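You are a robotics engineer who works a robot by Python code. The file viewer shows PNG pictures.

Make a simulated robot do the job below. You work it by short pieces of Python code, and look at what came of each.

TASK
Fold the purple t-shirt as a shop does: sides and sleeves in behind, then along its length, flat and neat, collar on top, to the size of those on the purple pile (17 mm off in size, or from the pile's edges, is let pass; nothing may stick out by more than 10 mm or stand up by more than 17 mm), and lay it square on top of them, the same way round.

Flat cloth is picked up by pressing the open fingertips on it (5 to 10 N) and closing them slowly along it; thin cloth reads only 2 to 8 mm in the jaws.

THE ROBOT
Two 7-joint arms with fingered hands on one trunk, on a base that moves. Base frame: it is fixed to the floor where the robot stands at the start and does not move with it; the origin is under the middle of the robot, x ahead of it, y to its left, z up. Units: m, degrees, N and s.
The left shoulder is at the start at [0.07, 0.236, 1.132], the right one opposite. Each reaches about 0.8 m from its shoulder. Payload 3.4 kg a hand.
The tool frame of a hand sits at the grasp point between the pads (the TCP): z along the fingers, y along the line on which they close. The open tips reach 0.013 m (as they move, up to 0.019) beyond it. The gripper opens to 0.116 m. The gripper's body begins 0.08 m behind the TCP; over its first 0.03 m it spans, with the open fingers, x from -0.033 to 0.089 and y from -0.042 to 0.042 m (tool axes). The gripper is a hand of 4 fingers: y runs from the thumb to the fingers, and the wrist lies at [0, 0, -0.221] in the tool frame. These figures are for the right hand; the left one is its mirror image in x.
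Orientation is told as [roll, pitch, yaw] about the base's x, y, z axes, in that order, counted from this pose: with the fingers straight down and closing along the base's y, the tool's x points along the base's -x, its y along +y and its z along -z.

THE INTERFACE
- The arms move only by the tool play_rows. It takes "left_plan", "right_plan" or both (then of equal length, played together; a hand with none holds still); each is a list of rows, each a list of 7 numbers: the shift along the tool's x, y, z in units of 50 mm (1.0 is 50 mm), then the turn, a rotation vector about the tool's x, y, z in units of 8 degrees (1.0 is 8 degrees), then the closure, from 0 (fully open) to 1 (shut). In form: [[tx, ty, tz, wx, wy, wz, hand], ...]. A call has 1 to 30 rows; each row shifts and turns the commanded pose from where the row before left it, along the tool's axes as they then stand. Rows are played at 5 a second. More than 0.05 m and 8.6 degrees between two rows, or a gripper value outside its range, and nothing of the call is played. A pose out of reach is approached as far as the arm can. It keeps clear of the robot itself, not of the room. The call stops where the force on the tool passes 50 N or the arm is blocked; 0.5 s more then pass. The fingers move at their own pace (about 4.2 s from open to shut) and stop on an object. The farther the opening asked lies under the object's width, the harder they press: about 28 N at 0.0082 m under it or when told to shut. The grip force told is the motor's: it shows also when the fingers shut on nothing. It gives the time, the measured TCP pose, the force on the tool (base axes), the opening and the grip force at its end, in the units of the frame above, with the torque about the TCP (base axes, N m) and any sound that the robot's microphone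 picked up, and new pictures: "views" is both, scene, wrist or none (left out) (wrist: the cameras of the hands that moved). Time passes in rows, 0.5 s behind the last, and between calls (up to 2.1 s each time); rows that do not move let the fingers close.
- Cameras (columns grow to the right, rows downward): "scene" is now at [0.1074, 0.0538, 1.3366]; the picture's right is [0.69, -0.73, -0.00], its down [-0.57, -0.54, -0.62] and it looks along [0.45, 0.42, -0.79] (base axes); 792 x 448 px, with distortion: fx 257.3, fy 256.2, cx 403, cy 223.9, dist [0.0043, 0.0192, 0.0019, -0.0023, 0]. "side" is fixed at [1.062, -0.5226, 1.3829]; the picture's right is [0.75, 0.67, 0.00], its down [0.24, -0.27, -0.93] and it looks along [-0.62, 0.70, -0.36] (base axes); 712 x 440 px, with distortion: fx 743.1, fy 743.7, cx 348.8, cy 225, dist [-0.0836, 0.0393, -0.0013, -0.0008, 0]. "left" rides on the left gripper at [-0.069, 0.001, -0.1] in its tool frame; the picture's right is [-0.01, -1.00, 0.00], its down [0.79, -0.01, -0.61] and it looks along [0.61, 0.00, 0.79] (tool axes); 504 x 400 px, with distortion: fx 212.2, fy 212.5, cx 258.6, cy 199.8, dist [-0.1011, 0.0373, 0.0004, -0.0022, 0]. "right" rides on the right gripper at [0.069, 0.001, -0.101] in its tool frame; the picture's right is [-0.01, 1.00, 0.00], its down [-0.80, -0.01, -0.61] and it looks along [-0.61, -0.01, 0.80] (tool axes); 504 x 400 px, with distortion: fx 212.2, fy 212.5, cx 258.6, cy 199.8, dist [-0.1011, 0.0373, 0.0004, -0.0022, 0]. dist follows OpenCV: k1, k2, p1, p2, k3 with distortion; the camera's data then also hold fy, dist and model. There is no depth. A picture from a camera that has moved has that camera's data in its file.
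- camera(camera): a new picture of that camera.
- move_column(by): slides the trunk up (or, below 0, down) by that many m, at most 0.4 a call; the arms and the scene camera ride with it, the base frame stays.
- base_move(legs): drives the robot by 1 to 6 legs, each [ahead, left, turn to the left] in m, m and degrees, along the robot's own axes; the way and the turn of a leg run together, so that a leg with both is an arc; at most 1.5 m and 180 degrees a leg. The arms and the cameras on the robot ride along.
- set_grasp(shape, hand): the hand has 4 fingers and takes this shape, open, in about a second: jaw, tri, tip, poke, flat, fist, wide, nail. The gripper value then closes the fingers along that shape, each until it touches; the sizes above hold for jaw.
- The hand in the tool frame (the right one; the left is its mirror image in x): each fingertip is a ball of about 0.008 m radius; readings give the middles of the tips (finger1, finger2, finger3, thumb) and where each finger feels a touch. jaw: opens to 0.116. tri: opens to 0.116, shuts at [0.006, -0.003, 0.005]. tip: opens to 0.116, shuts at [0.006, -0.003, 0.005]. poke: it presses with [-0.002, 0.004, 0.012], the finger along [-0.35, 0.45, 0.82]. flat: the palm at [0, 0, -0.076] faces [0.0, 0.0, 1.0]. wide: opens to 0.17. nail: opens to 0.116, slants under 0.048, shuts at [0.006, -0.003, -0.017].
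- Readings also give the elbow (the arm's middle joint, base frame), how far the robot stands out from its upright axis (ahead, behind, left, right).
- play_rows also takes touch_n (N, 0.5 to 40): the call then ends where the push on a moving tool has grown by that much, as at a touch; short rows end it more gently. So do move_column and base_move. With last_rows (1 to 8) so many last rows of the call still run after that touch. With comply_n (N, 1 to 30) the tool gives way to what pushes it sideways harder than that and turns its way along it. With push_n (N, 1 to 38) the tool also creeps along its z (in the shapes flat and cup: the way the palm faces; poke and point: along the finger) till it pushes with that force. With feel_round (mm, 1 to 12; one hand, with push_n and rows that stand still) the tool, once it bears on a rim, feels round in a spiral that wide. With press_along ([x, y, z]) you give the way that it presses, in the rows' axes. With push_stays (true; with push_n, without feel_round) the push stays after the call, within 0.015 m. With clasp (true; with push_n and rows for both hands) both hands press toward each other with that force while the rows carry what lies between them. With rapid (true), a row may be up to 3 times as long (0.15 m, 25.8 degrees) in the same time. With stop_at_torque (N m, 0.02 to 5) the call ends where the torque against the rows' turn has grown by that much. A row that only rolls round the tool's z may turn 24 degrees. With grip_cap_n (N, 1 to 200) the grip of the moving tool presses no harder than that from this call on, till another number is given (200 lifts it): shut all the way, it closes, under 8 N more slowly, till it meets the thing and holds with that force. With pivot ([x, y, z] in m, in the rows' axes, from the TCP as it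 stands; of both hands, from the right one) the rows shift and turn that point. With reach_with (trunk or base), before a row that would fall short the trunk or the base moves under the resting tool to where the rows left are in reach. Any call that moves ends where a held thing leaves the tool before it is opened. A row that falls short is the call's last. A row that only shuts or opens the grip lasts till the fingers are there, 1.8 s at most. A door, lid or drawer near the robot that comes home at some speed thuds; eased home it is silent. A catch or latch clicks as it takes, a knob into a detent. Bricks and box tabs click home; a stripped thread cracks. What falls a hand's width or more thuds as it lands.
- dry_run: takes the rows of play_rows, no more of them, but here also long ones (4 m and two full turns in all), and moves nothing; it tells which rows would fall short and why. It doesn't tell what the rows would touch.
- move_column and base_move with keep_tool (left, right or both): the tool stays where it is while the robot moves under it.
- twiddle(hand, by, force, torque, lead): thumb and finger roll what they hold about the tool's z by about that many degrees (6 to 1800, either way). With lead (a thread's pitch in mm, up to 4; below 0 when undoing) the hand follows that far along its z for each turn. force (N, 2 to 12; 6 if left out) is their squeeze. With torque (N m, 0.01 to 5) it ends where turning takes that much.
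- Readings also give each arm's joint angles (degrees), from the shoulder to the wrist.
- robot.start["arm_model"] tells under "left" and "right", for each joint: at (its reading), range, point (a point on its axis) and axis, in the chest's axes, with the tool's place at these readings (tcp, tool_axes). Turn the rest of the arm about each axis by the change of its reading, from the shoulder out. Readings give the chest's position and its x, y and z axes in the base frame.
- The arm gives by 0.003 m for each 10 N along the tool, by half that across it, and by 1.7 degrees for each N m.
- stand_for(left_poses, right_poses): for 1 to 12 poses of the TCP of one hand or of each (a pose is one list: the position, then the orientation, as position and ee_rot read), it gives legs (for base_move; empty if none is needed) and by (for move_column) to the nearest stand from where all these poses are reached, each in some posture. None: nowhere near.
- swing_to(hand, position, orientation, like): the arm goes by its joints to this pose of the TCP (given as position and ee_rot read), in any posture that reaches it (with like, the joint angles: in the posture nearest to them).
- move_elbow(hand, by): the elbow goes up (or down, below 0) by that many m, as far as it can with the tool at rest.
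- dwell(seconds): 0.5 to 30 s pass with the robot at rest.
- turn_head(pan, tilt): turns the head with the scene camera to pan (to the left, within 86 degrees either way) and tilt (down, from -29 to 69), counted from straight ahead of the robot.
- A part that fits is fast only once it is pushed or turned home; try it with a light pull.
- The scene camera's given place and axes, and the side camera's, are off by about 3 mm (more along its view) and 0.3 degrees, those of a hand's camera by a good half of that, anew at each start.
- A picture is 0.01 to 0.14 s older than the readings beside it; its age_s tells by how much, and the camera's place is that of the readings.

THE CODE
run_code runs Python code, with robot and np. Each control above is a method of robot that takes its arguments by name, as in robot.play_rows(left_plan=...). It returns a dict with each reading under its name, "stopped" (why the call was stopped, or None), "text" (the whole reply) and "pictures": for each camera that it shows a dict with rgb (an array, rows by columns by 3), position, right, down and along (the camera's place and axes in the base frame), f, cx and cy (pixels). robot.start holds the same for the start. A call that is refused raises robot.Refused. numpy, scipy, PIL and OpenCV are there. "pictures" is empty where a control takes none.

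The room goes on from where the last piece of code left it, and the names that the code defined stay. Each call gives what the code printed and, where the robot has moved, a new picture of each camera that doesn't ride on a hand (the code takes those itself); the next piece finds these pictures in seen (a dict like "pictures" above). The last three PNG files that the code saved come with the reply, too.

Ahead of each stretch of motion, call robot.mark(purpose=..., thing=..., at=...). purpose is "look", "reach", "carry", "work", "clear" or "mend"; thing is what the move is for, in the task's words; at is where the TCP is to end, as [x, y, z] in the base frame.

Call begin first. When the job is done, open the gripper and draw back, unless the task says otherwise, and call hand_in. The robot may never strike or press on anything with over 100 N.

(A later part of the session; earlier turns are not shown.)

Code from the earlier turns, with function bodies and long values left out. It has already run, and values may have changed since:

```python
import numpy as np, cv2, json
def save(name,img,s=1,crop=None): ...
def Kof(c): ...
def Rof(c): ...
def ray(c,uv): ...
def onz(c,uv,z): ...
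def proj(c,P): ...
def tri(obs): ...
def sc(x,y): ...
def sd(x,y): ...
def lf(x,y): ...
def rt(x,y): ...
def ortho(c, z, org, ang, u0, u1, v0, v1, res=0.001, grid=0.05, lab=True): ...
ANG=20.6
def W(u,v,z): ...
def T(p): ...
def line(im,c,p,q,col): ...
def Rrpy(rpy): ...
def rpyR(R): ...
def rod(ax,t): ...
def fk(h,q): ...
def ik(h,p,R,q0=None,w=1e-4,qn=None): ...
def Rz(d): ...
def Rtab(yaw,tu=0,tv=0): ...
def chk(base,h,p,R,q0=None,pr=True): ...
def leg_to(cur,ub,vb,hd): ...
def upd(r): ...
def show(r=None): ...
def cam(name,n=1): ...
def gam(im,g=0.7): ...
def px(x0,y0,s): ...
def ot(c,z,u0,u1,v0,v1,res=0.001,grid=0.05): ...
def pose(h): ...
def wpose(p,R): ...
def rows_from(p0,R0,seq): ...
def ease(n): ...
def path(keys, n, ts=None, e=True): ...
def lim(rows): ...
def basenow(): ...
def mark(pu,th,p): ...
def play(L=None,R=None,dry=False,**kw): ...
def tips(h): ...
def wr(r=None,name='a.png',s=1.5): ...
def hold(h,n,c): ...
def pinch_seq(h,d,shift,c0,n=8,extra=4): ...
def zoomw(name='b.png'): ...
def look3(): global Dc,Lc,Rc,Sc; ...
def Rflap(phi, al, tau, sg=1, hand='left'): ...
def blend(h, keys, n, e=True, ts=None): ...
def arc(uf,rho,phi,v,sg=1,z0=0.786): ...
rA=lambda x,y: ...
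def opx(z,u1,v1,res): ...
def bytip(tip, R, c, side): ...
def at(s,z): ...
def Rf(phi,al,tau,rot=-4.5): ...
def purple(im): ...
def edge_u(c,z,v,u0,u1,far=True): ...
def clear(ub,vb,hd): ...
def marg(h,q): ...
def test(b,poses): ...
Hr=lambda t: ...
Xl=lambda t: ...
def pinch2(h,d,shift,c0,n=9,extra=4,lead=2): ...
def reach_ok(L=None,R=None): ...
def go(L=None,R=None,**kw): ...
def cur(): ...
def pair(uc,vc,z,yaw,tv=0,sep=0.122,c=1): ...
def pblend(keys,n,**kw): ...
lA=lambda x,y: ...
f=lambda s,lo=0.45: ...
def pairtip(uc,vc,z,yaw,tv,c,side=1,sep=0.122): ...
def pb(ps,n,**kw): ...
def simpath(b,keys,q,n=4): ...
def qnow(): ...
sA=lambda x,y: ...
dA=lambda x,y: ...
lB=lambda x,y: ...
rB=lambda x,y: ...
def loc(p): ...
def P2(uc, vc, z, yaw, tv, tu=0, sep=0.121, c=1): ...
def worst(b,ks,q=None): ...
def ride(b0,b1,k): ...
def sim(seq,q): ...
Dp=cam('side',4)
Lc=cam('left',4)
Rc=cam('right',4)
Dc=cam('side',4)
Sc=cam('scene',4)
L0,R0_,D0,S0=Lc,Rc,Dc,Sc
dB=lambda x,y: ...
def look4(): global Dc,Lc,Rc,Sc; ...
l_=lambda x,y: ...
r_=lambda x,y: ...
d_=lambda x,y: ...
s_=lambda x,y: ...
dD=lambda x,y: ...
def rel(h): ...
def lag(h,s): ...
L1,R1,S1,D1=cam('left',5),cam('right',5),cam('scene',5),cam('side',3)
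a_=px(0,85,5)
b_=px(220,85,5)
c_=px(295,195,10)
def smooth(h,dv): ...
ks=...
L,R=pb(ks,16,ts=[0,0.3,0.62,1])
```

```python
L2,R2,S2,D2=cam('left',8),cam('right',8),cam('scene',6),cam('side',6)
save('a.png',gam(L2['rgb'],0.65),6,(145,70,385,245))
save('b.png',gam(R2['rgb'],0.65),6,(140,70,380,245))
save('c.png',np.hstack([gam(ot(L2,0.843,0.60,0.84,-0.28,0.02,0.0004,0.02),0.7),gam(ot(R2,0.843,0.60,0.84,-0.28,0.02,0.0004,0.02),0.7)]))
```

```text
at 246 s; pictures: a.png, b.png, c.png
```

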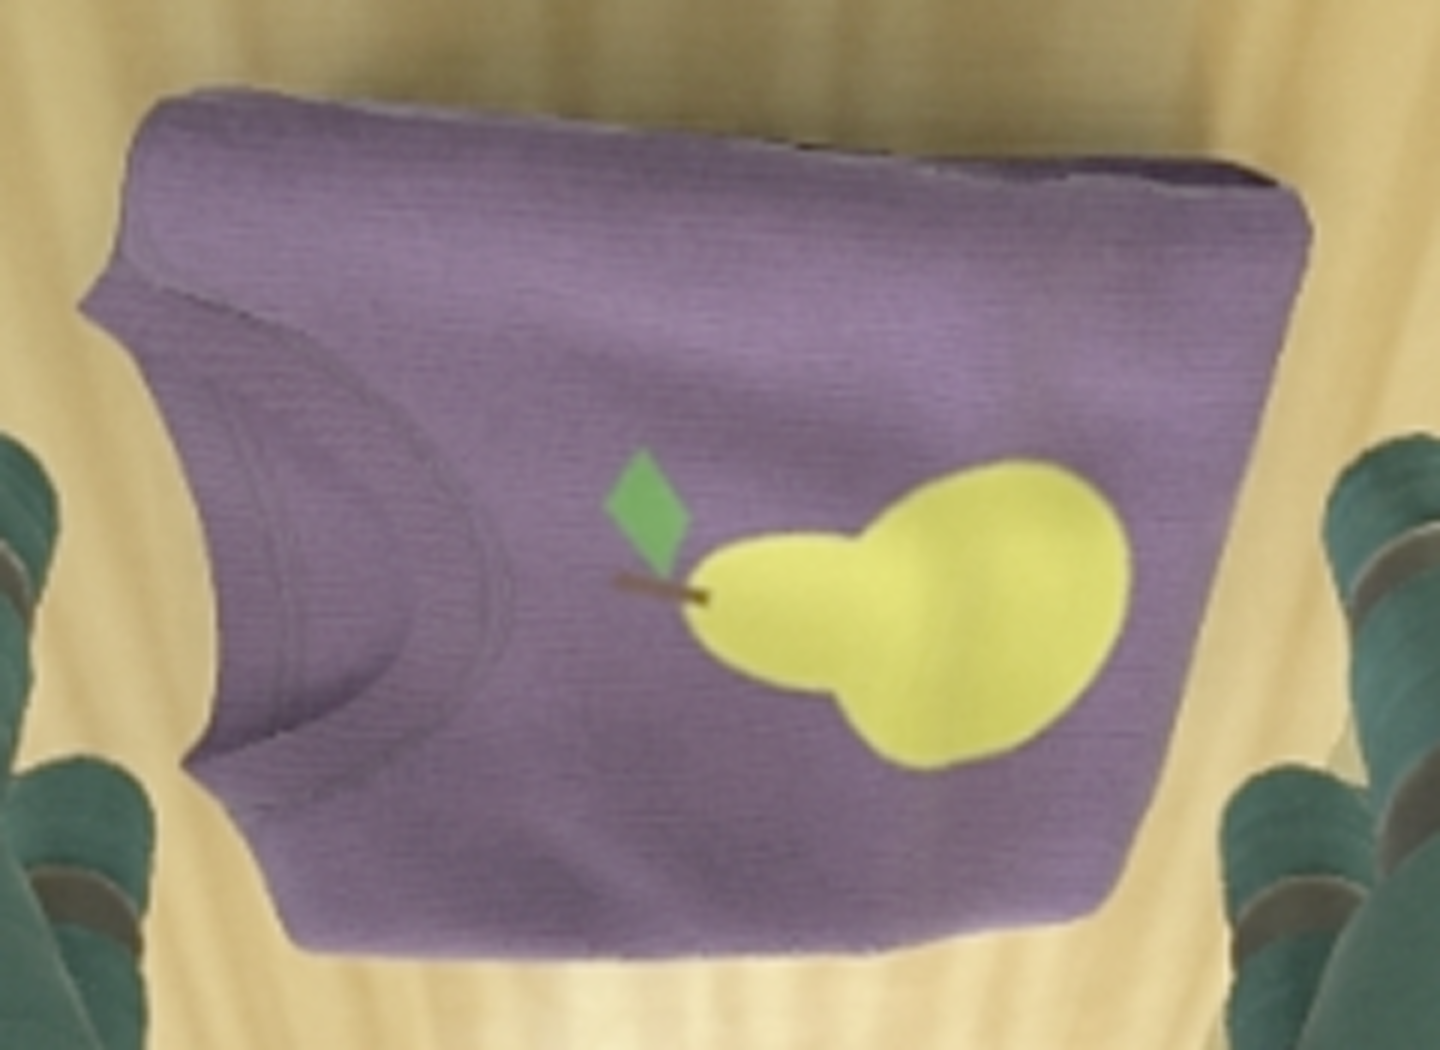

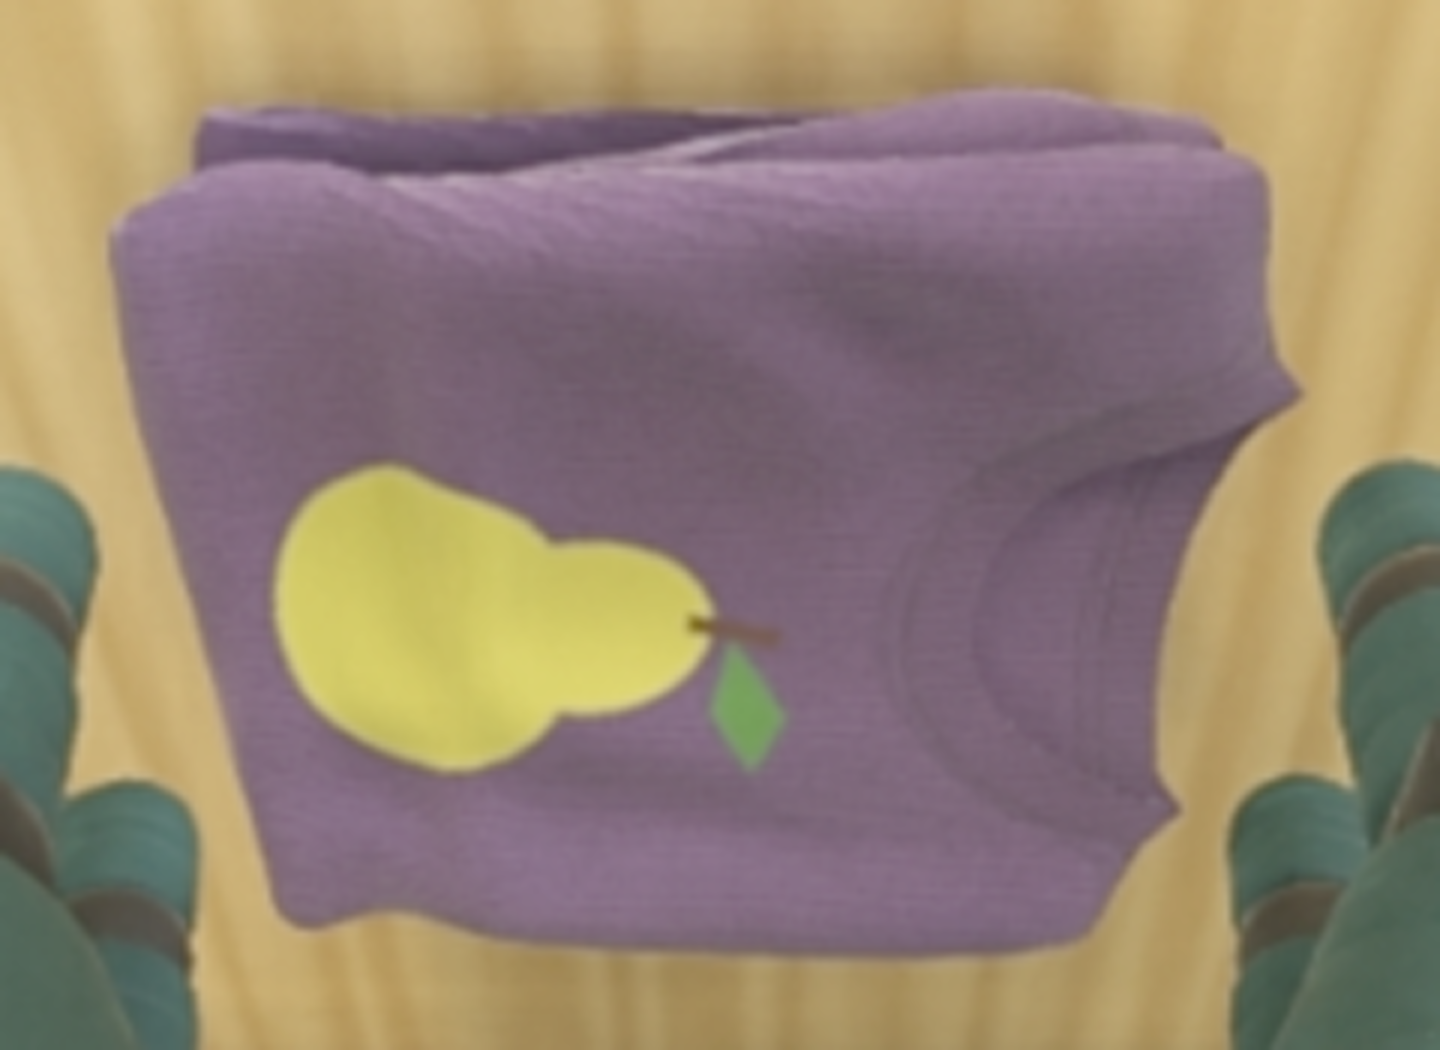

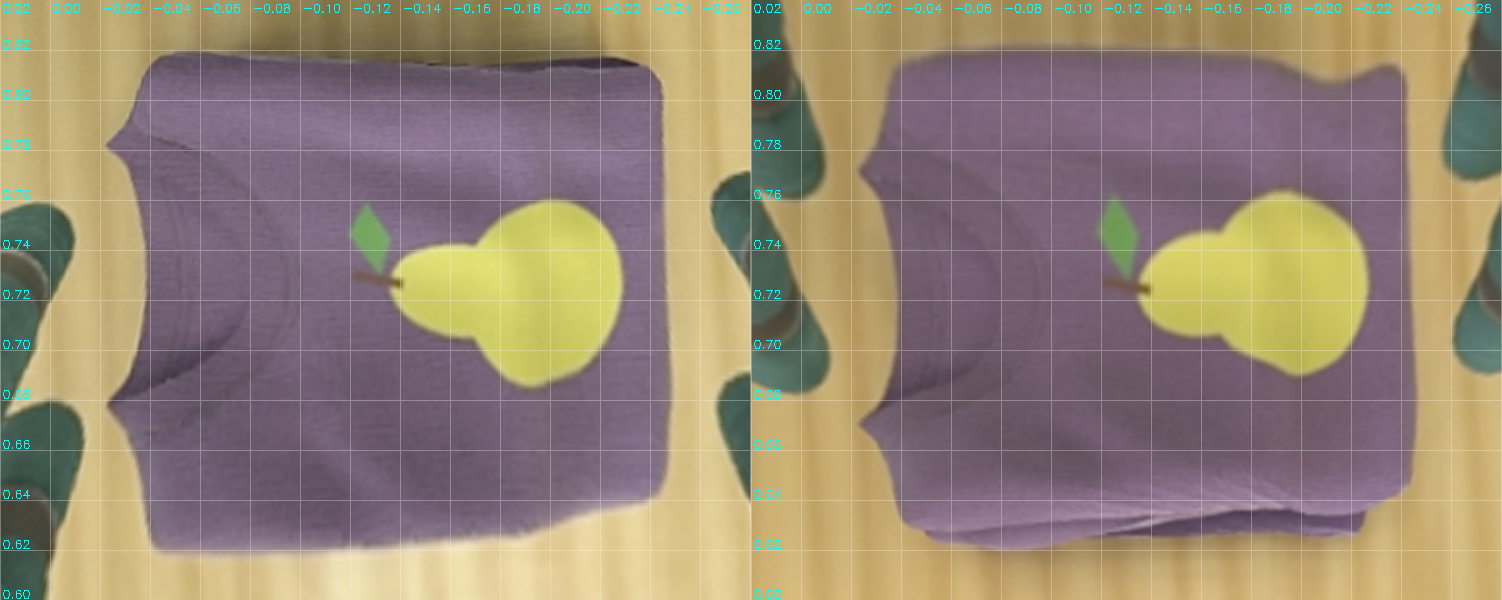

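```python
a_=px(145,70,6);b_=px(140,70,6)
for nm,obs in dict(neckFar=[(L2,a_(78,306)),(R2,b_(1182,810))],neckNear=[(L2,a_(180,765)),(R2,b_(1305,394))],
  stem=[(L2,a_(703,597)),(R2,b_(695,624))],leaf=[(L2,a_(643,446)),(R2,b_(752,773))],waistFar=[(L2,a_(860,540)),(R2,b_(558,714))],waistNear=[(L2,a_(833,692)),(R2,b_(550,545))],
  pearB=[(L2,a_(1131,570)),(R2,b_(273,597))],foldFar=[(L2,a_(1300,200)),(R2,b_(290,920))],foldNear=[(L2,a_(1100,910)),(R2,b_(115,230))],
  shFar=[(L2,a_(150,112)),(R2,b_(1090,935))],shNear=[(L2,a_(298,946)),(R2,b_(1262,170))]).items():
    p,e=tri(obs);print(nm,T(p).round(4),e)
def purple(img):
    f=img.astype(float);return (f[...,2]-f[...,1])/(f.sum(2)+1)*3
def outline(c,z,side,vs):
    out=[]
    for v in vs:
        us=np.arange(0.60,0.66,0.0002) if side=='near' else np.arange(0.84,0.78,-0.0002)
        uv=proj(c,np.array([W(u,v,z) for u in us]))
        im=cv2.remap(c['rgb'].astype(np.float32),uv[:,0].astype(np.float32)[None],uv[:,1].astype(np.float32)[None],cv2.INTER_LINEAR)
        s=purple(im)[0];g=im[0,:,1]/(im[0,:,2]+1e-6)
        bg=np.median(im[0,:20],0);dd=im[0,:,1]-im[0,:,2];th=(np.median(dd[:20])+np.median(dd[-60:]))/2
        i=np.argmax(dd<th);out.append(us[i])
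    return np.round(out,4)
vs=np.arange(-0.05,-0.235,-0.02);print(vs.round(2))
print(T(L2['position']),T(R2['position']),T(L0['position']),T(R0_['position']))
for z in(0.825,0.838): print('mine far',z,outline(L2,z,'far',vs))
for z in(0.825,0.838): print('mine near',z,outline(R2,z,'near',vs))
for z in(0.795,0.812): print('pile far',z,outline(L0,z,'far',vs))
for z in(0.795,0.812): print('pile near',z,outline(R0_,z,'near',vs))
save('a.png',np.vstack([cv2.resize(gam(Dp['rgb'][365:440,410:610],0.65),None,fx=7,fy=7,interpolation=cv2.INTER_CUBIC),cv2.resize(gam(D2['rgb'][365:440,410:610],0.65),None,fx=7,fy=7,interpolation=cv2.INTER_CUBIC)]))
```

```text
neckFar [ 0.7792 -0.0177  0.833 ] [0.2, 0.2]
neckNear [ 0.6727 -0.0192  0.836 ] [0.2, 0.2]
stem [ 0.7256 -0.1391  0.8408] [0.8, 0.8]
leaf [ 0.7604 -0.1258  0.8463] [0.8, 0.8]
waistFar [ 0.7441 -0.1686  0.8484] [1.1, 1.1]
waistNear [ 0.7059 -0.1684  0.8445] [0.8, 0.8]
pearB [ 0.7294 -0.234   0.8255] [1.0, 1.0]
foldFar [ 0.812  -0.2397  0.8427] [0.6, 0.6]
foldNear [ 0.6455 -0.2426  0.8445] [1.2, 1.2]
shFar [ 0.8147 -0.0378  0.8396] [2.7, 2.7]
shNear [ 0.6295 -0.045   0.8511] [0.2, 0.2]
[-0.05 -0.07 -0.09 -0.11 -0.13 -0.15 -0.17 -0.19 -0.21 -0.23]
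[ 0.85471076 -0.12971701  1.0749    ] [ 0.58996895 -0.13799939  1.0752    ] [0.85228565 0.00451938 1.1465    ] [ 0.59796223 -0.03203644  1.1454    ]
mine far 0.825 [0.8168 0.8154 0.8146 0.8134 0.8126 0.8114 0.8108 0.8114 0.8138 0.8144]
mine far 0.838 [0.8186 0.8178 0.8168 0.8158 0.8148 0.8136 0.8128 0.8138 0.8162 0.8158]
mine near 0.825 [0.625  0.6226 0.6222 0.6266 0.6272 0.6276 0.6286 0.6292 0.6276 0.6306]
mine near 0.838 [0.6252 0.6218 0.6202 0.6246 0.6252 0.6256 0.6264 0.6272 0.6256 0.6376]
pile far 0.795 [0.8094 0.8096 0.8092 0.8094 0.8092 0.808  0.8078 0.8074 0.8084 0.8102]
pile far 0.812 [0.8118 0.8116 0.8112 0.8114 0.8106 0.8098 0.8098 0.8096 0.8116 0.8118]
pile near 0.795 [0.632  0.6296 0.6304 0.6304 0.6314 0.6316 0.633  0.6334 0.6334 0.6332]
pile near 0.812 [0.6296 0.6282 0.6288 0.6288 0.6296 0.63   0.6312 0.6316 0.6306 0.6352]
at 246 s; pictures: a.png
```

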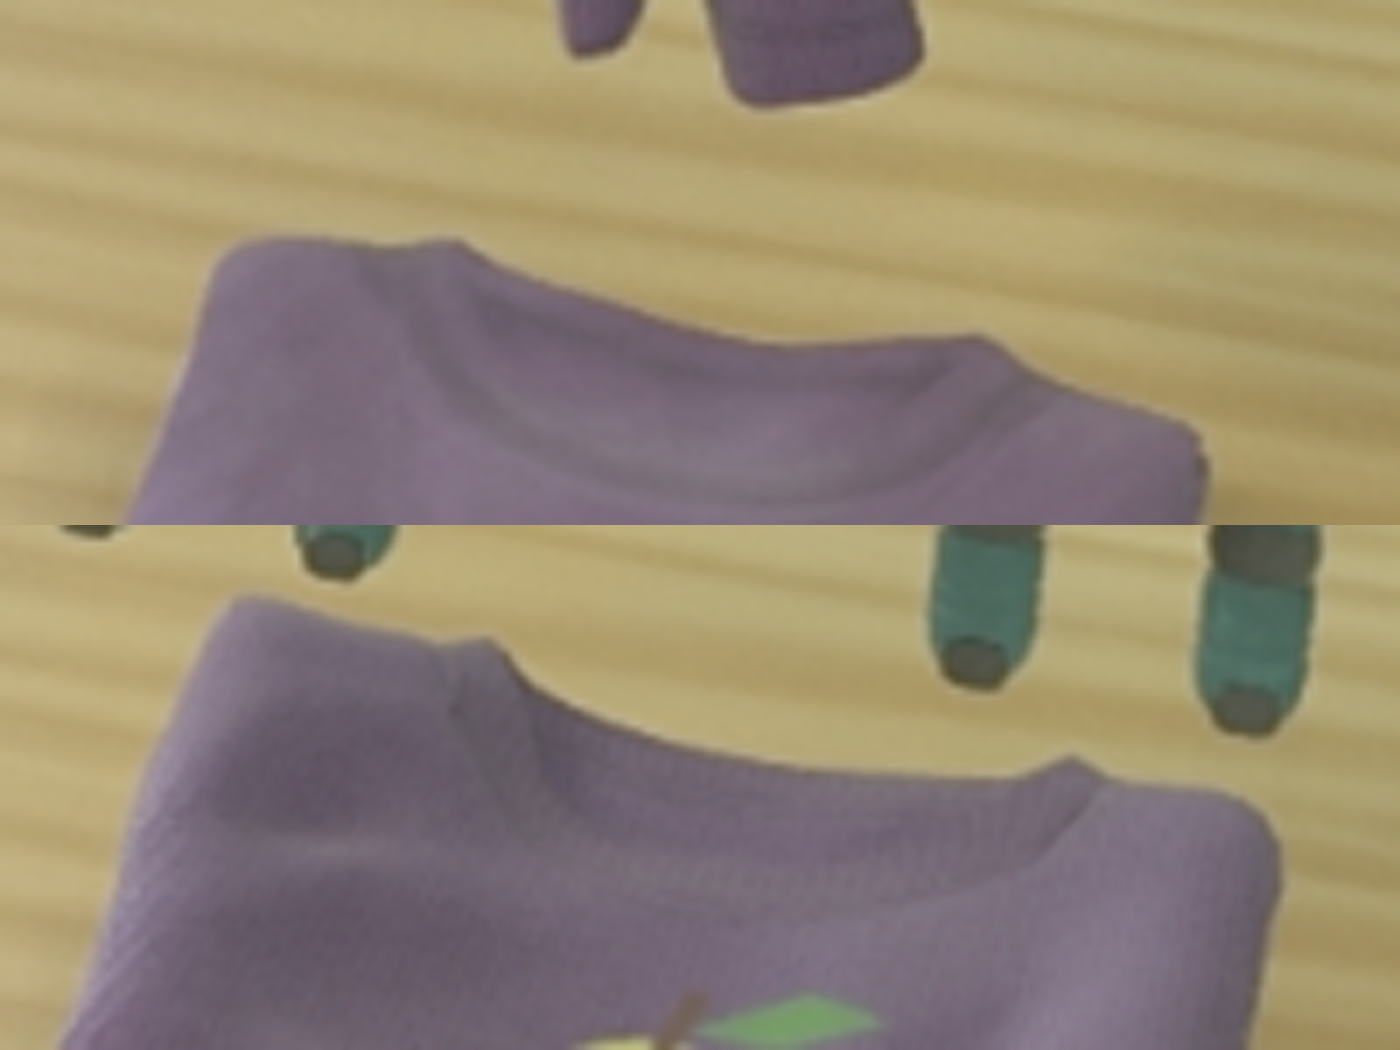

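```python
def sil(c,z,side,v,rng=None):
    us=np.arange(0.57,0.68,0.0002) if side=='near' else np.arange(0.87,0.76,-0.0002)
    uv=proj(c,np.array([W(u,v,z) for u in us]))
    H,Wd=c['rgb'].shape[:2]
    ok=(uv[:,0]>1)&(uv[:,0]<Wd-2)&(uv[:,1]>1)&(uv[:,1]<H-2)
    im=cv2.remap(c['rgb'].astype(np.float32),uv[:,0].astype(np.float32)[None],uv[:,1].astype(np.float32)[None],cv2.INTER_LINEAR)[0]
    dd=im[:,1]-im[:,2];pur=(dd<-4)&(im[:,0]>im[:,1]+3)&ok
    if not pur.any(): return np.nan
    i=np.argmax(pur)
    if i<25 or not ok[i-25]: return np.nan
    th=(dd[i-25]+dd[min(i+15,len(dd)-1)])/2
    j=i-25+np.argmax(dd[i-25:]<th);return us[j]
def tang(c,side,v):
    a,b=sil(c,0.84,side,v),sil(c,0.86,side,v);return a,b
for side,cs in(('near',dict(L2=L2,D2=D2,L1=L1)),('far',dict(R2=R2,D2=D2,R1=R1,S2=S2,L2=L2))):
    print(side)
    for v in(-0.055,-0.07,-0.09,-0.11,-0.13,-0.15,-0.17,-0.19,-0.21,-0.225):
        print(v,{k:np.round(tang(c,side,v),4).tolist() for k,c in cs.items()})
```

```text
near
-0.055 {'L2': [0.616, 0.6366], 'D2': [0.6206, nan], 'L1': [0.6392, nan]}
-0.07 {'L2': [0.6158, 0.636], 'D2': [0.6212, 0.6274], 'L1': [0.669, 0.6446]}
-0.09 {'L2': [0.6162, 0.6362], 'D2': [0.6212, 0.6276], 'L1': [nan, 0.6782]}
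-0.11 {'L2': [0.6168, 0.6368], 'D2': [0.6232, 0.628], 'L1': [nan, nan]}
-0.13 {'L2': [0.618, 0.6382], 'D2': [0.626, 0.6292], 'L1': [nan, nan]}
-0.15 {'L2': [0.6202, 0.6402], 'D2': [0.6278, 0.6322], 'L1': [nan, nan]}
-0.17 {'L2': [0.622, 0.6418], 'D2': [nan, 0.634], 'L1': [0.6038, nan]}
-0.19 {'L2': [0.6234, 0.645], 'D2': [nan, 0.6354], 'L1': [0.625, 0.6492]}
-0.21 {'L2': [0.6304, 0.651], 'D2': [nan, nan], 'L1': [0.6742, nan]}
-0.225 {'L2': [0.634, 0.6542], 'D2': [nan, nan], 'L1': [0.6296, 0.6694]}
far
-0.055 {'R2': [0.821, 0.8], 'D2': [0.8174, nan], 'R1': [0.8072, nan], 'S2': [0.8174, 0.8024], 'L2': [0.8192, 0.8214]}
-0.07 {'R2': [0.8224, 0.8022], 'D2': [0.8166, 0.8146], 'R1': [0.7792, nan], 'S2': [0.819, 0.804], 'L2': [0.8182, 0.8214]}
-0.09 {'R2': [0.823, 0.8036], 'D2': [0.8162, 0.817], 'R1': [nan, 0.7718], 'S2': [nan, nan], 'L2': [0.8172, 0.8208]}
-0.11 {'R2': [0.8226, 0.803], 'D2': [nan, 0.8162], 'R1': [nan, nan], 'S2': [0.7886, 0.776], 'L2': [0.8162, 0.8196]}
-0.13 {'R2': [0.8222, 0.8028], 'D2': [nan, nan], 'R1': [nan, nan], 'S2': [0.8086, 0.7936], 'L2': [0.8152, 0.8186]}
-0.15 {'R2': [0.8216, 0.802], 'D2': [nan, nan], 'R1': [nan, nan], 'S2': [0.7678, nan], 'L2': [0.814, 0.8174]}
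-0.17 {'R2': [0.8204, 0.8008], 'D2': [nan, nan], 'R1': [0.8312, nan], 'S2': [0.7818, 0.7678], 'L2': [0.8134, 0.8168]}
-0.19 {'R2': [0.8172, 0.7962], 'D2': [nan, nan], 'R1': [0.7984, 0.789], 'S2': [0.7806, 0.766], 'L2': [0.8142, 0.8182]}
-0.21 {'R2': [0.8094, 0.7912], 'D2': [nan, nan], 'R1': [0.8138, nan], 'S2': [nan, nan], 'L2': [0.8164, 0.8198]}
-0.225 {'R2': [0.8126, 0.7968], 'D2': [nan, nan], 'R1': [0.8286, 0.7838], 'S2': [nan, nan], 'L2': [0.8168, 0.8184]}
at 246 s; pictures: none, as the robot has not moved
```

```python
print('table/wall line',[T(onz(R2,rA(x,375),0.7815)).round(3) for x in(1030,1150,1260)])
# hand camera body of the left hand, from the side picture
o,d=ray(D2,(681,258));o2=T(o);d2=T(o+d)-o2;t=(-0.132-o2[1])/d2[1];print('camera body outer corner',(o2+t*d2).round(3),'TCP',pose('left')[0].round(3))
def sidepose(h,us,v,z,tu,c,yaw=0):
    # us: u of the middles of the two tips that face the shirt
    R=Rz(yaw)@Rtab(0,tu,0);sx=-0.019 if h=='right' else 0.019
    return (np.array([us,v,z])-R@np.array([sx,0,0.005]),R,c)
bb=basenow();q=qnow()
for h,us,tu in(('right',0.606,15),('right',0.627,15),('left',0.832,10),('left',0.813,10)):
    p,R_,c=sidepose(h,us,-0.089,0.831,tu,0.74);qq,e,ea=chk(bb,h,p,R_,q[h]);print(marg(h,qq),'cam',(p+R_@np.array([-0.095 if h=='left' else 0.095,0,-0.1])).round(3))
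```

```text
table/wall line [array([ 0.95 , -0.292,  0.782]), array([ 0.945, -0.121,  0.782]), array([0.944, 0.038, 0.782])]
camera body outer corner [ 0.877 -0.132  1.092] TCP [ 0.787 -0.132  0.974]
r [ 0.586 -0.089  0.831] q [  51.   11.  -90.  109. -142.   88.  152.] err 0mm 0.0 elbow [ 0.37 -0.35  1.04] wrist [ 0.53 -0.09  1.04]
20.479216092644805 cam [ 0.469 -0.089  0.903]
r [ 0.607 -0.089  0.831] q [  53.    9.  -90.  104. -140.   86.  150.] err 0mm 0.0 elbow [ 0.38 -0.34  1.04] wrist [ 0.55 -0.09  1.04]
22.0640489070355 cam [ 0.49  -0.089  0.903]
l [ 0.85  -0.089  0.839] q [  66.   41.  -85.   86. -117.   77.   -8.] err 0mm 0.0 elbow [0.73 0.2  1.12] wrist [ 0.81 -0.09  1.06]
37.71629003138128 cam [ 0.926 -0.089  0.954]
l [ 0.831 -0.089  0.839] q [  67.   42.  -86.   91. -118.   78.   -4.] err 0mm 0.0 elbow [0.73 0.2  1.12] wrist [ 0.79 -0.09  1.06]
37.116766547934176 cam [ 0.907 -0.089  0.954]
at 246 s; pictures: none, as the robot has not moved
```

```python
VC=-0.089;CC=0.74
def approach(h,us,tu,n=19):
    p1,R1_,c=sidepose(h,us,VC,0.831,tu,CC);p0,R0=pose(h)
    out=0.004 if h=='left' else -0.004
    k=[(np.array([p0[0]+0.7*(p1[0]-p0[0]),-0.105,0.925]),Rtab(0.5,tu*0.85,0),0.5),(p1+[out,0,0.04],R1_,CC),(p1,R1_,CC)]
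    s=blend(h,k,n,ts=[0,0.42,0.7,1])
    return [(a,b_,min(CC,(i+1)*0.048)) for i,(a,b_,c) in enumerate(s)]
L,R=approach('left',0.832,10),approach('right',0.606,15)
print(max((p+R_@np.array([-0.092,0,-0.11]))[0] for p,R_,c in L))
mark('reach','sides of the purple t-shirt',(0.718,VC,0.835))
r=go(L,R)
print(tips('left'),tips('right'))
look4();La,Ra,Da,Sa=Lc,Rc,Dc,Sc
```

```text
0.9253420690159071
stopped None
l [ 0.8493 -0.0899  0.8386] rpy [-0.2 -9.8 -0.1] F [ 0.5 -0.4  0.1] open 0.0307 grip 0.0 q [75.2, 41.5, -96.4, 86.6, -110.8, 71.9, -5.1]
r [ 0.5869 -0.0894  0.8309] rpy [ -0.1 -15.    0.2] F [-0.8 -0.1  1.2] open 0.0299 grip 0.1 q [72.1, 8.3, -107.1, 109.6, -128.7, 74.1, 165.1]
base [0.277 0.032] -34.6 chest z 1.2106 t 250.5
["left joints allow a turn about the tool's z of: [170.0, -180.0]", "right joints allow a turn about the tool's z of: [40.0, -260.0]"]
[[ 0.8688 -0.0668  0.8371]
 [ 0.8324 -0.0668  0.8305]
 [ 0.831  -0.1126  0.8305]
 [ 0.8692 -0.1123  0.8372]] [[ 0.5693 -0.066   0.8209]
 [ 0.6062 -0.0668  0.8313]
 [ 0.6064 -0.1119  0.8319]
 [ 0.57   -0.1124  0.8213]]
at 250 s; pictures: scene, side, a.png, b.png
```

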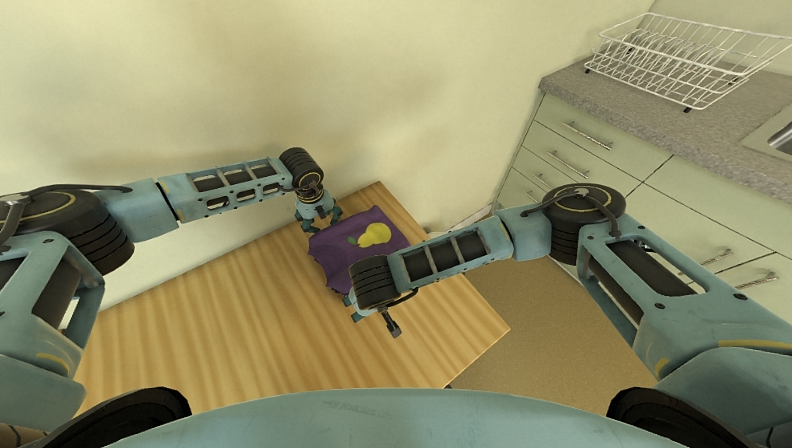

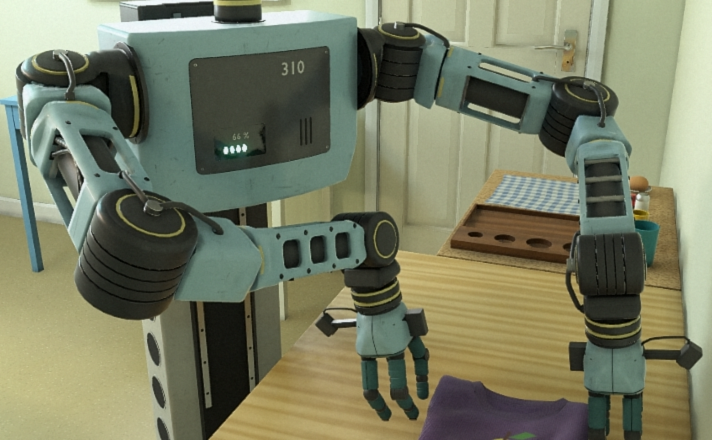

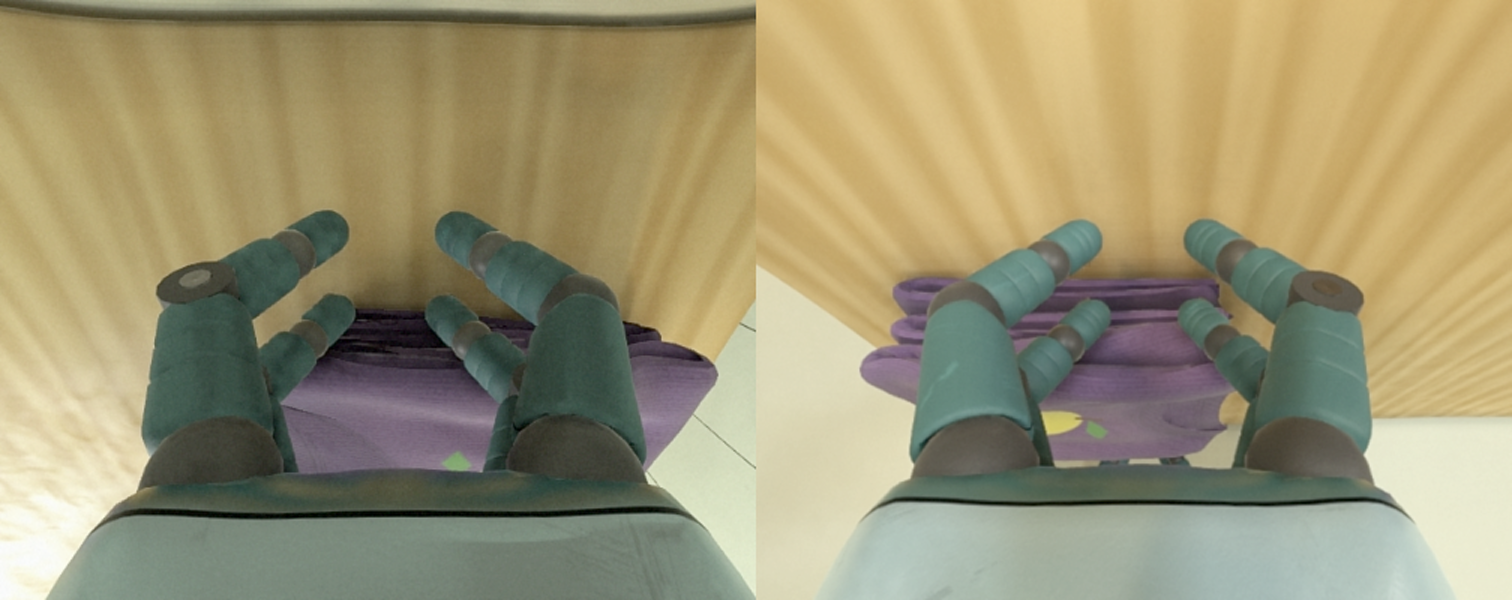

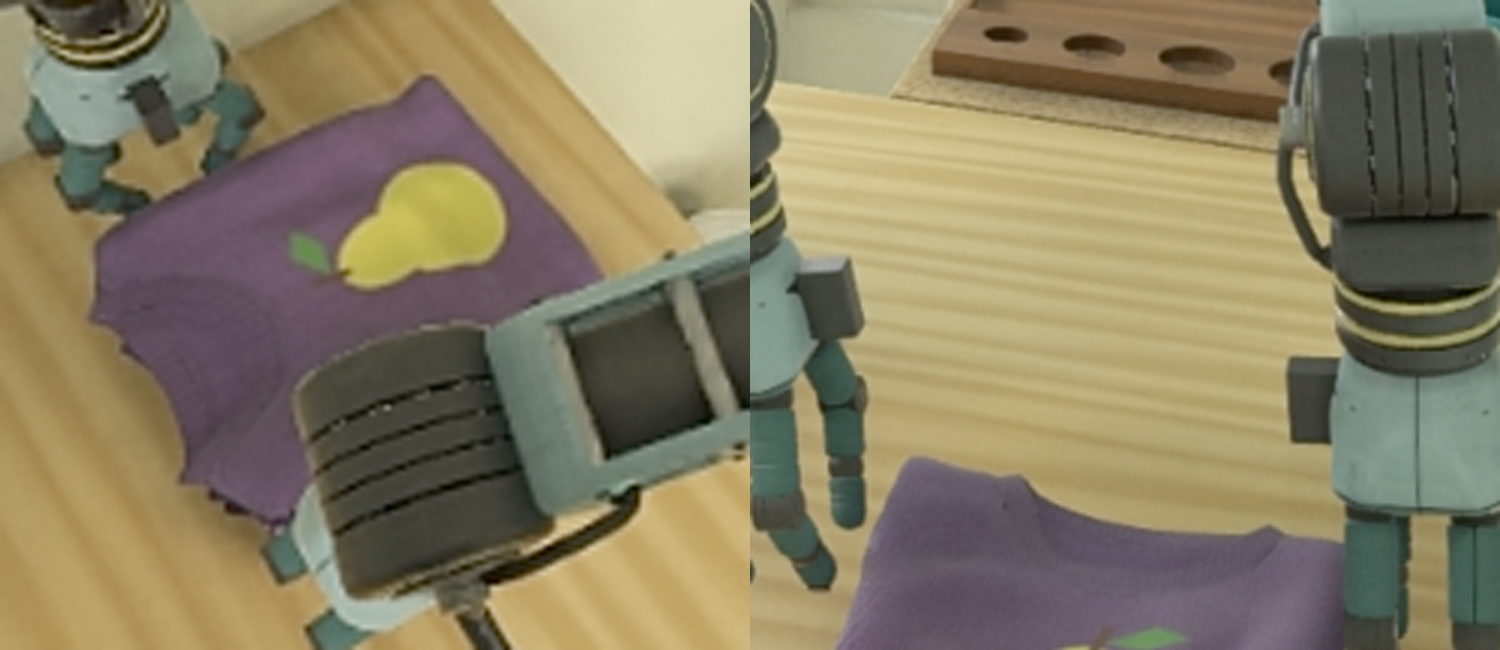

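```python
La,Ra=cam('left',6),cam('right',6)
def elev(c,u,v0,v1,z0,z1,res=0.0002,g=0.01,flip=False):
    vs=np.arange(v1,v0,-res);zs=np.arange(z1,z0,-res);V,Z=np.meshgrid(vs,zs)
    P=(Rz(ANG)@np.stack([np.full(V.size,u),V.ravel(),Z.ravel()])).T
    uv=proj(c,P).astype(np.float32);im=cv2.remap(c['rgb'],uv[:,0].reshape(V.shape),uv[:,1].reshape(V.shape),cv2.INTER_CUBIC);im=gam(im,0.6).copy()
    ov=im.copy()
    for z in np.arange(np.ceil(z0/g)*g,z1,g):
        y=int((z1-z)/res);cv2.line(ov,(0,y),(im.shape[1],y),(255,255,255),1);cv2.putText(im,'%.2f'%z,(2,y-2),0,0.45,(0,255,255),1)
    for v in np.arange(np.ceil(v0/0.02)*0.02,v1,0.02):
        x=int((v1-v)/res);cv2.line(ov,(x,0),(x,im.shape[0]),(255,255,255),1);cv2.putText(im,'%.2f'%v,(x+2,12),0,0.45,(0,255,255),1)
    return cv2.addWeighted(im,0.75,ov,0.25,0)
print(T(Ra['position']),T(La['position']))
save('a.png',np.vstack([elev(Ra,0.632,-0.27,0.01,0.775,0.885),elev(La,0.812,-0.27,0.01,0.775,0.885)]))
save('b.png',gam(Ra['rgb'],0.6),5,(55,170,345,320))
```

```text
[ 0.4955078  -0.08860577  0.9101    ] [ 0.89976719 -0.08971178  0.9493    ]
at 250 s; pictures: a.png, b.png
```

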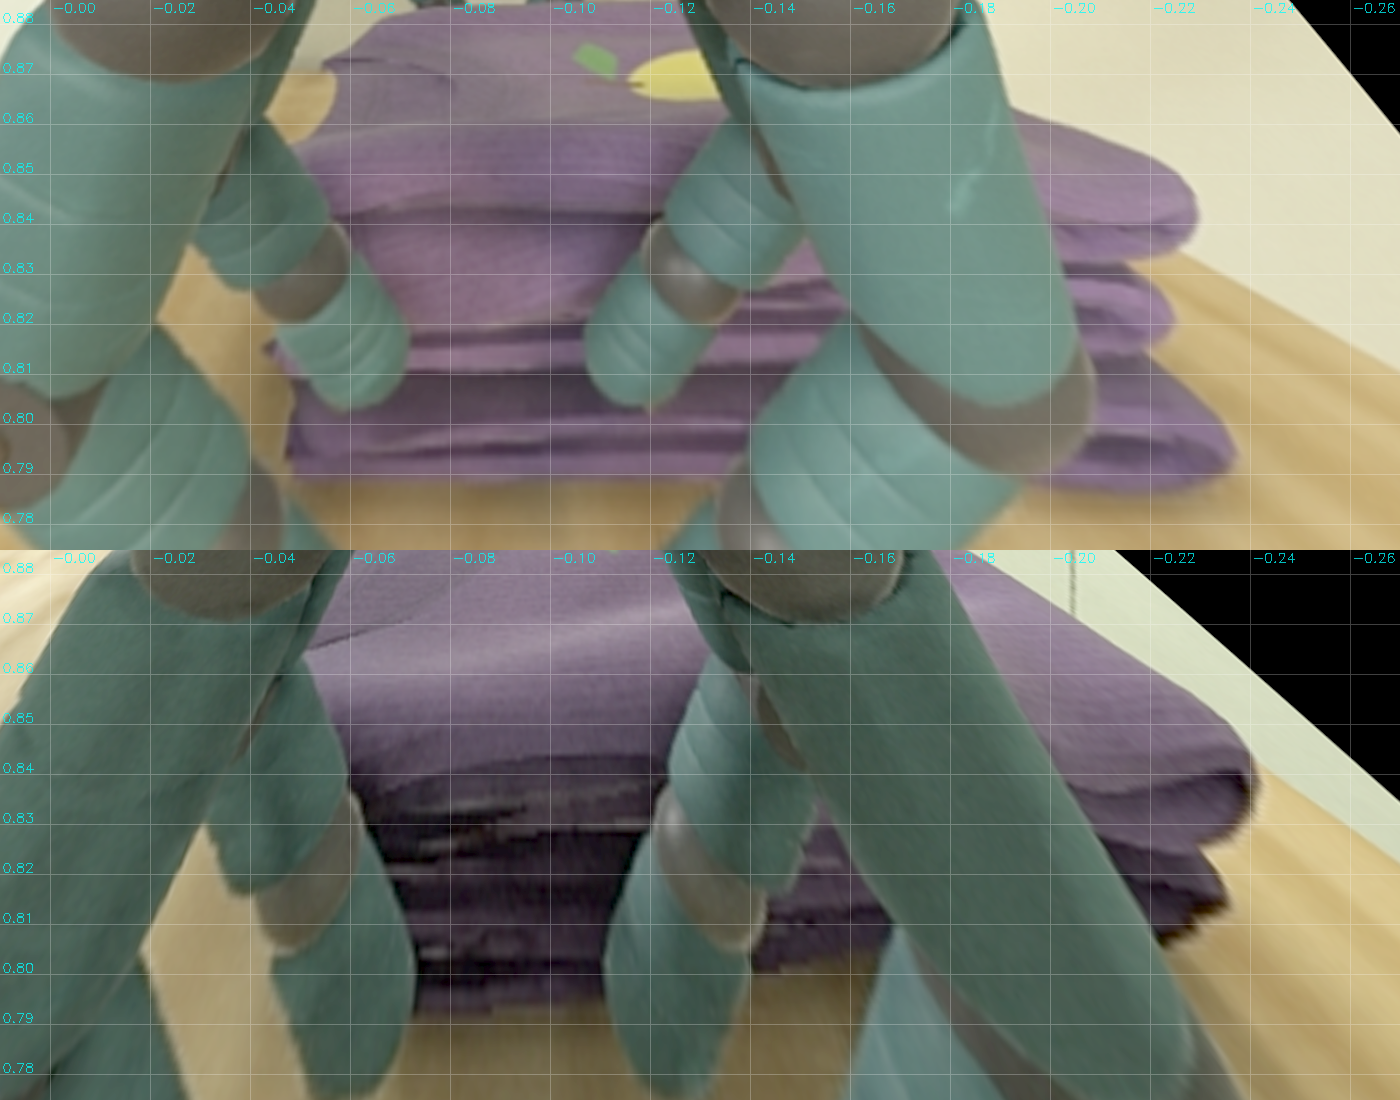

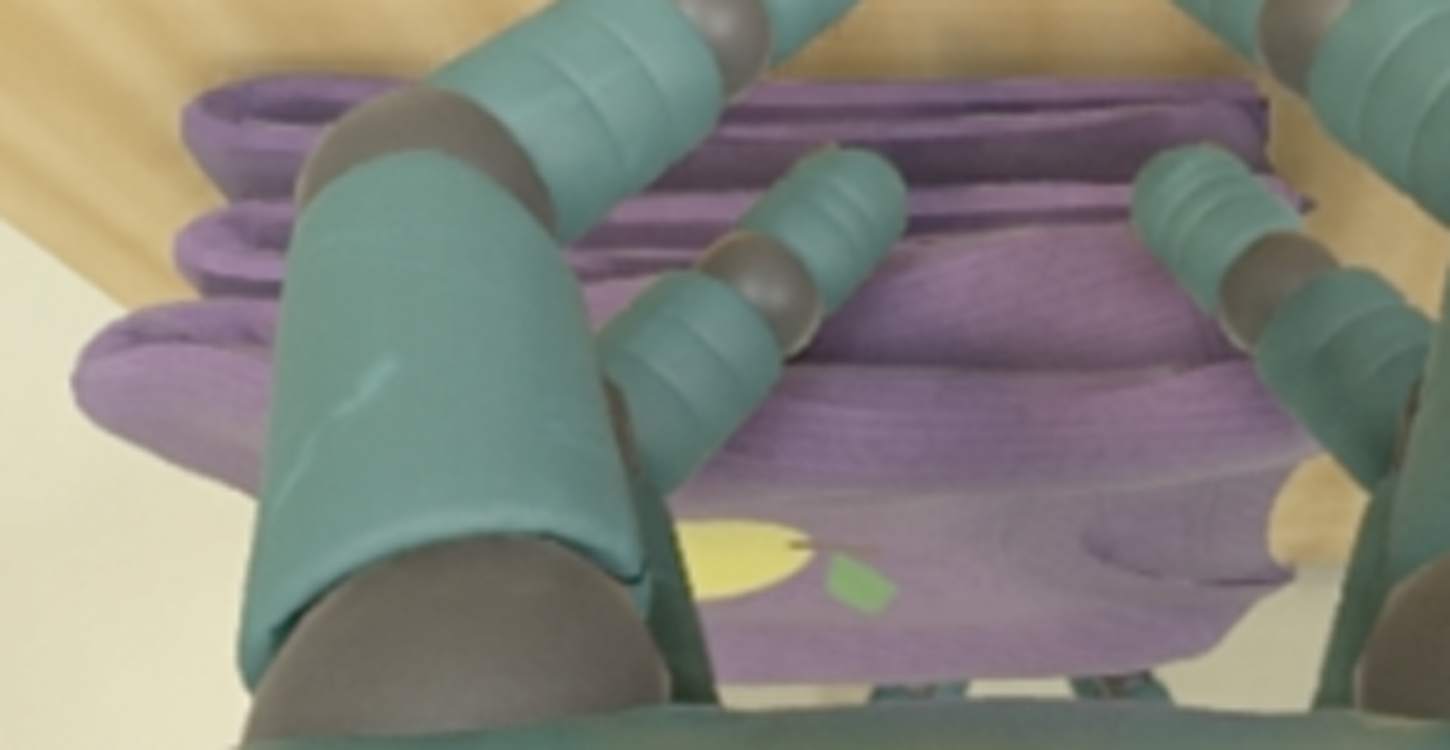

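```python
L=blend('left',[sidepose('left',0.813,VC,0.8315,10,CC)],10);R=blend('right',[sidepose('right',0.627,VC,0.8315,15,CC)],10)
mark('work','purple t-shirt, squaring its sides',(0.72,VC,0.835))
r=go(L,R)
print(tips('left'),tips('right'))
look4();Lb,Rb_,Db,Sb=Lc,Rc,Dc,Sc
save('c.png',np.vstack([elev(Rc,0.632,-0.27,0.01,0.775,0.885),elev(Lc,0.812,-0.27,0.01,0.775,0.885)]))
```

```text
stopped None
l [ 0.831  -0.0887  0.8396] rpy [-0.2 -9.8 -0.2] F [ 0.7  0.3 -0.5] open 0.0307 grip 0.0 q [75.1, 42.6, -96.7, 91.2, -112.1, 72.8, -1.6]
r [ 0.6075 -0.0896  0.8312] rpy [ -0.1 -15.    0.2] F [-1.3 -0.5  0.5] open 0.0299 grip 0.0 q [72.1, 6.5, -105.8, 104.9, -126.9, 73.2, 162.0]
base [0.277 0.032] -34.6 chest z 1.2106 t 252.8
["left joints allow a turn about the tool's z of: [170.0, -180.0]", "right joints allow a turn about the tool's z of: [40.0, -310.0]"]
[[ 0.8506 -0.0656  0.8381]
 [ 0.8142 -0.0656  0.8315]
 [ 0.8127 -0.1114  0.8315]
 [ 0.8509 -0.1112  0.8382]] [[ 0.5899 -0.0662  0.8212]
 [ 0.6268 -0.067   0.8316]
 [ 0.6271 -0.1121  0.8322]
 [ 0.5906 -0.1125  0.8216]]
at 253 s; pictures: scene, side, a.png, b.png, c.png
```

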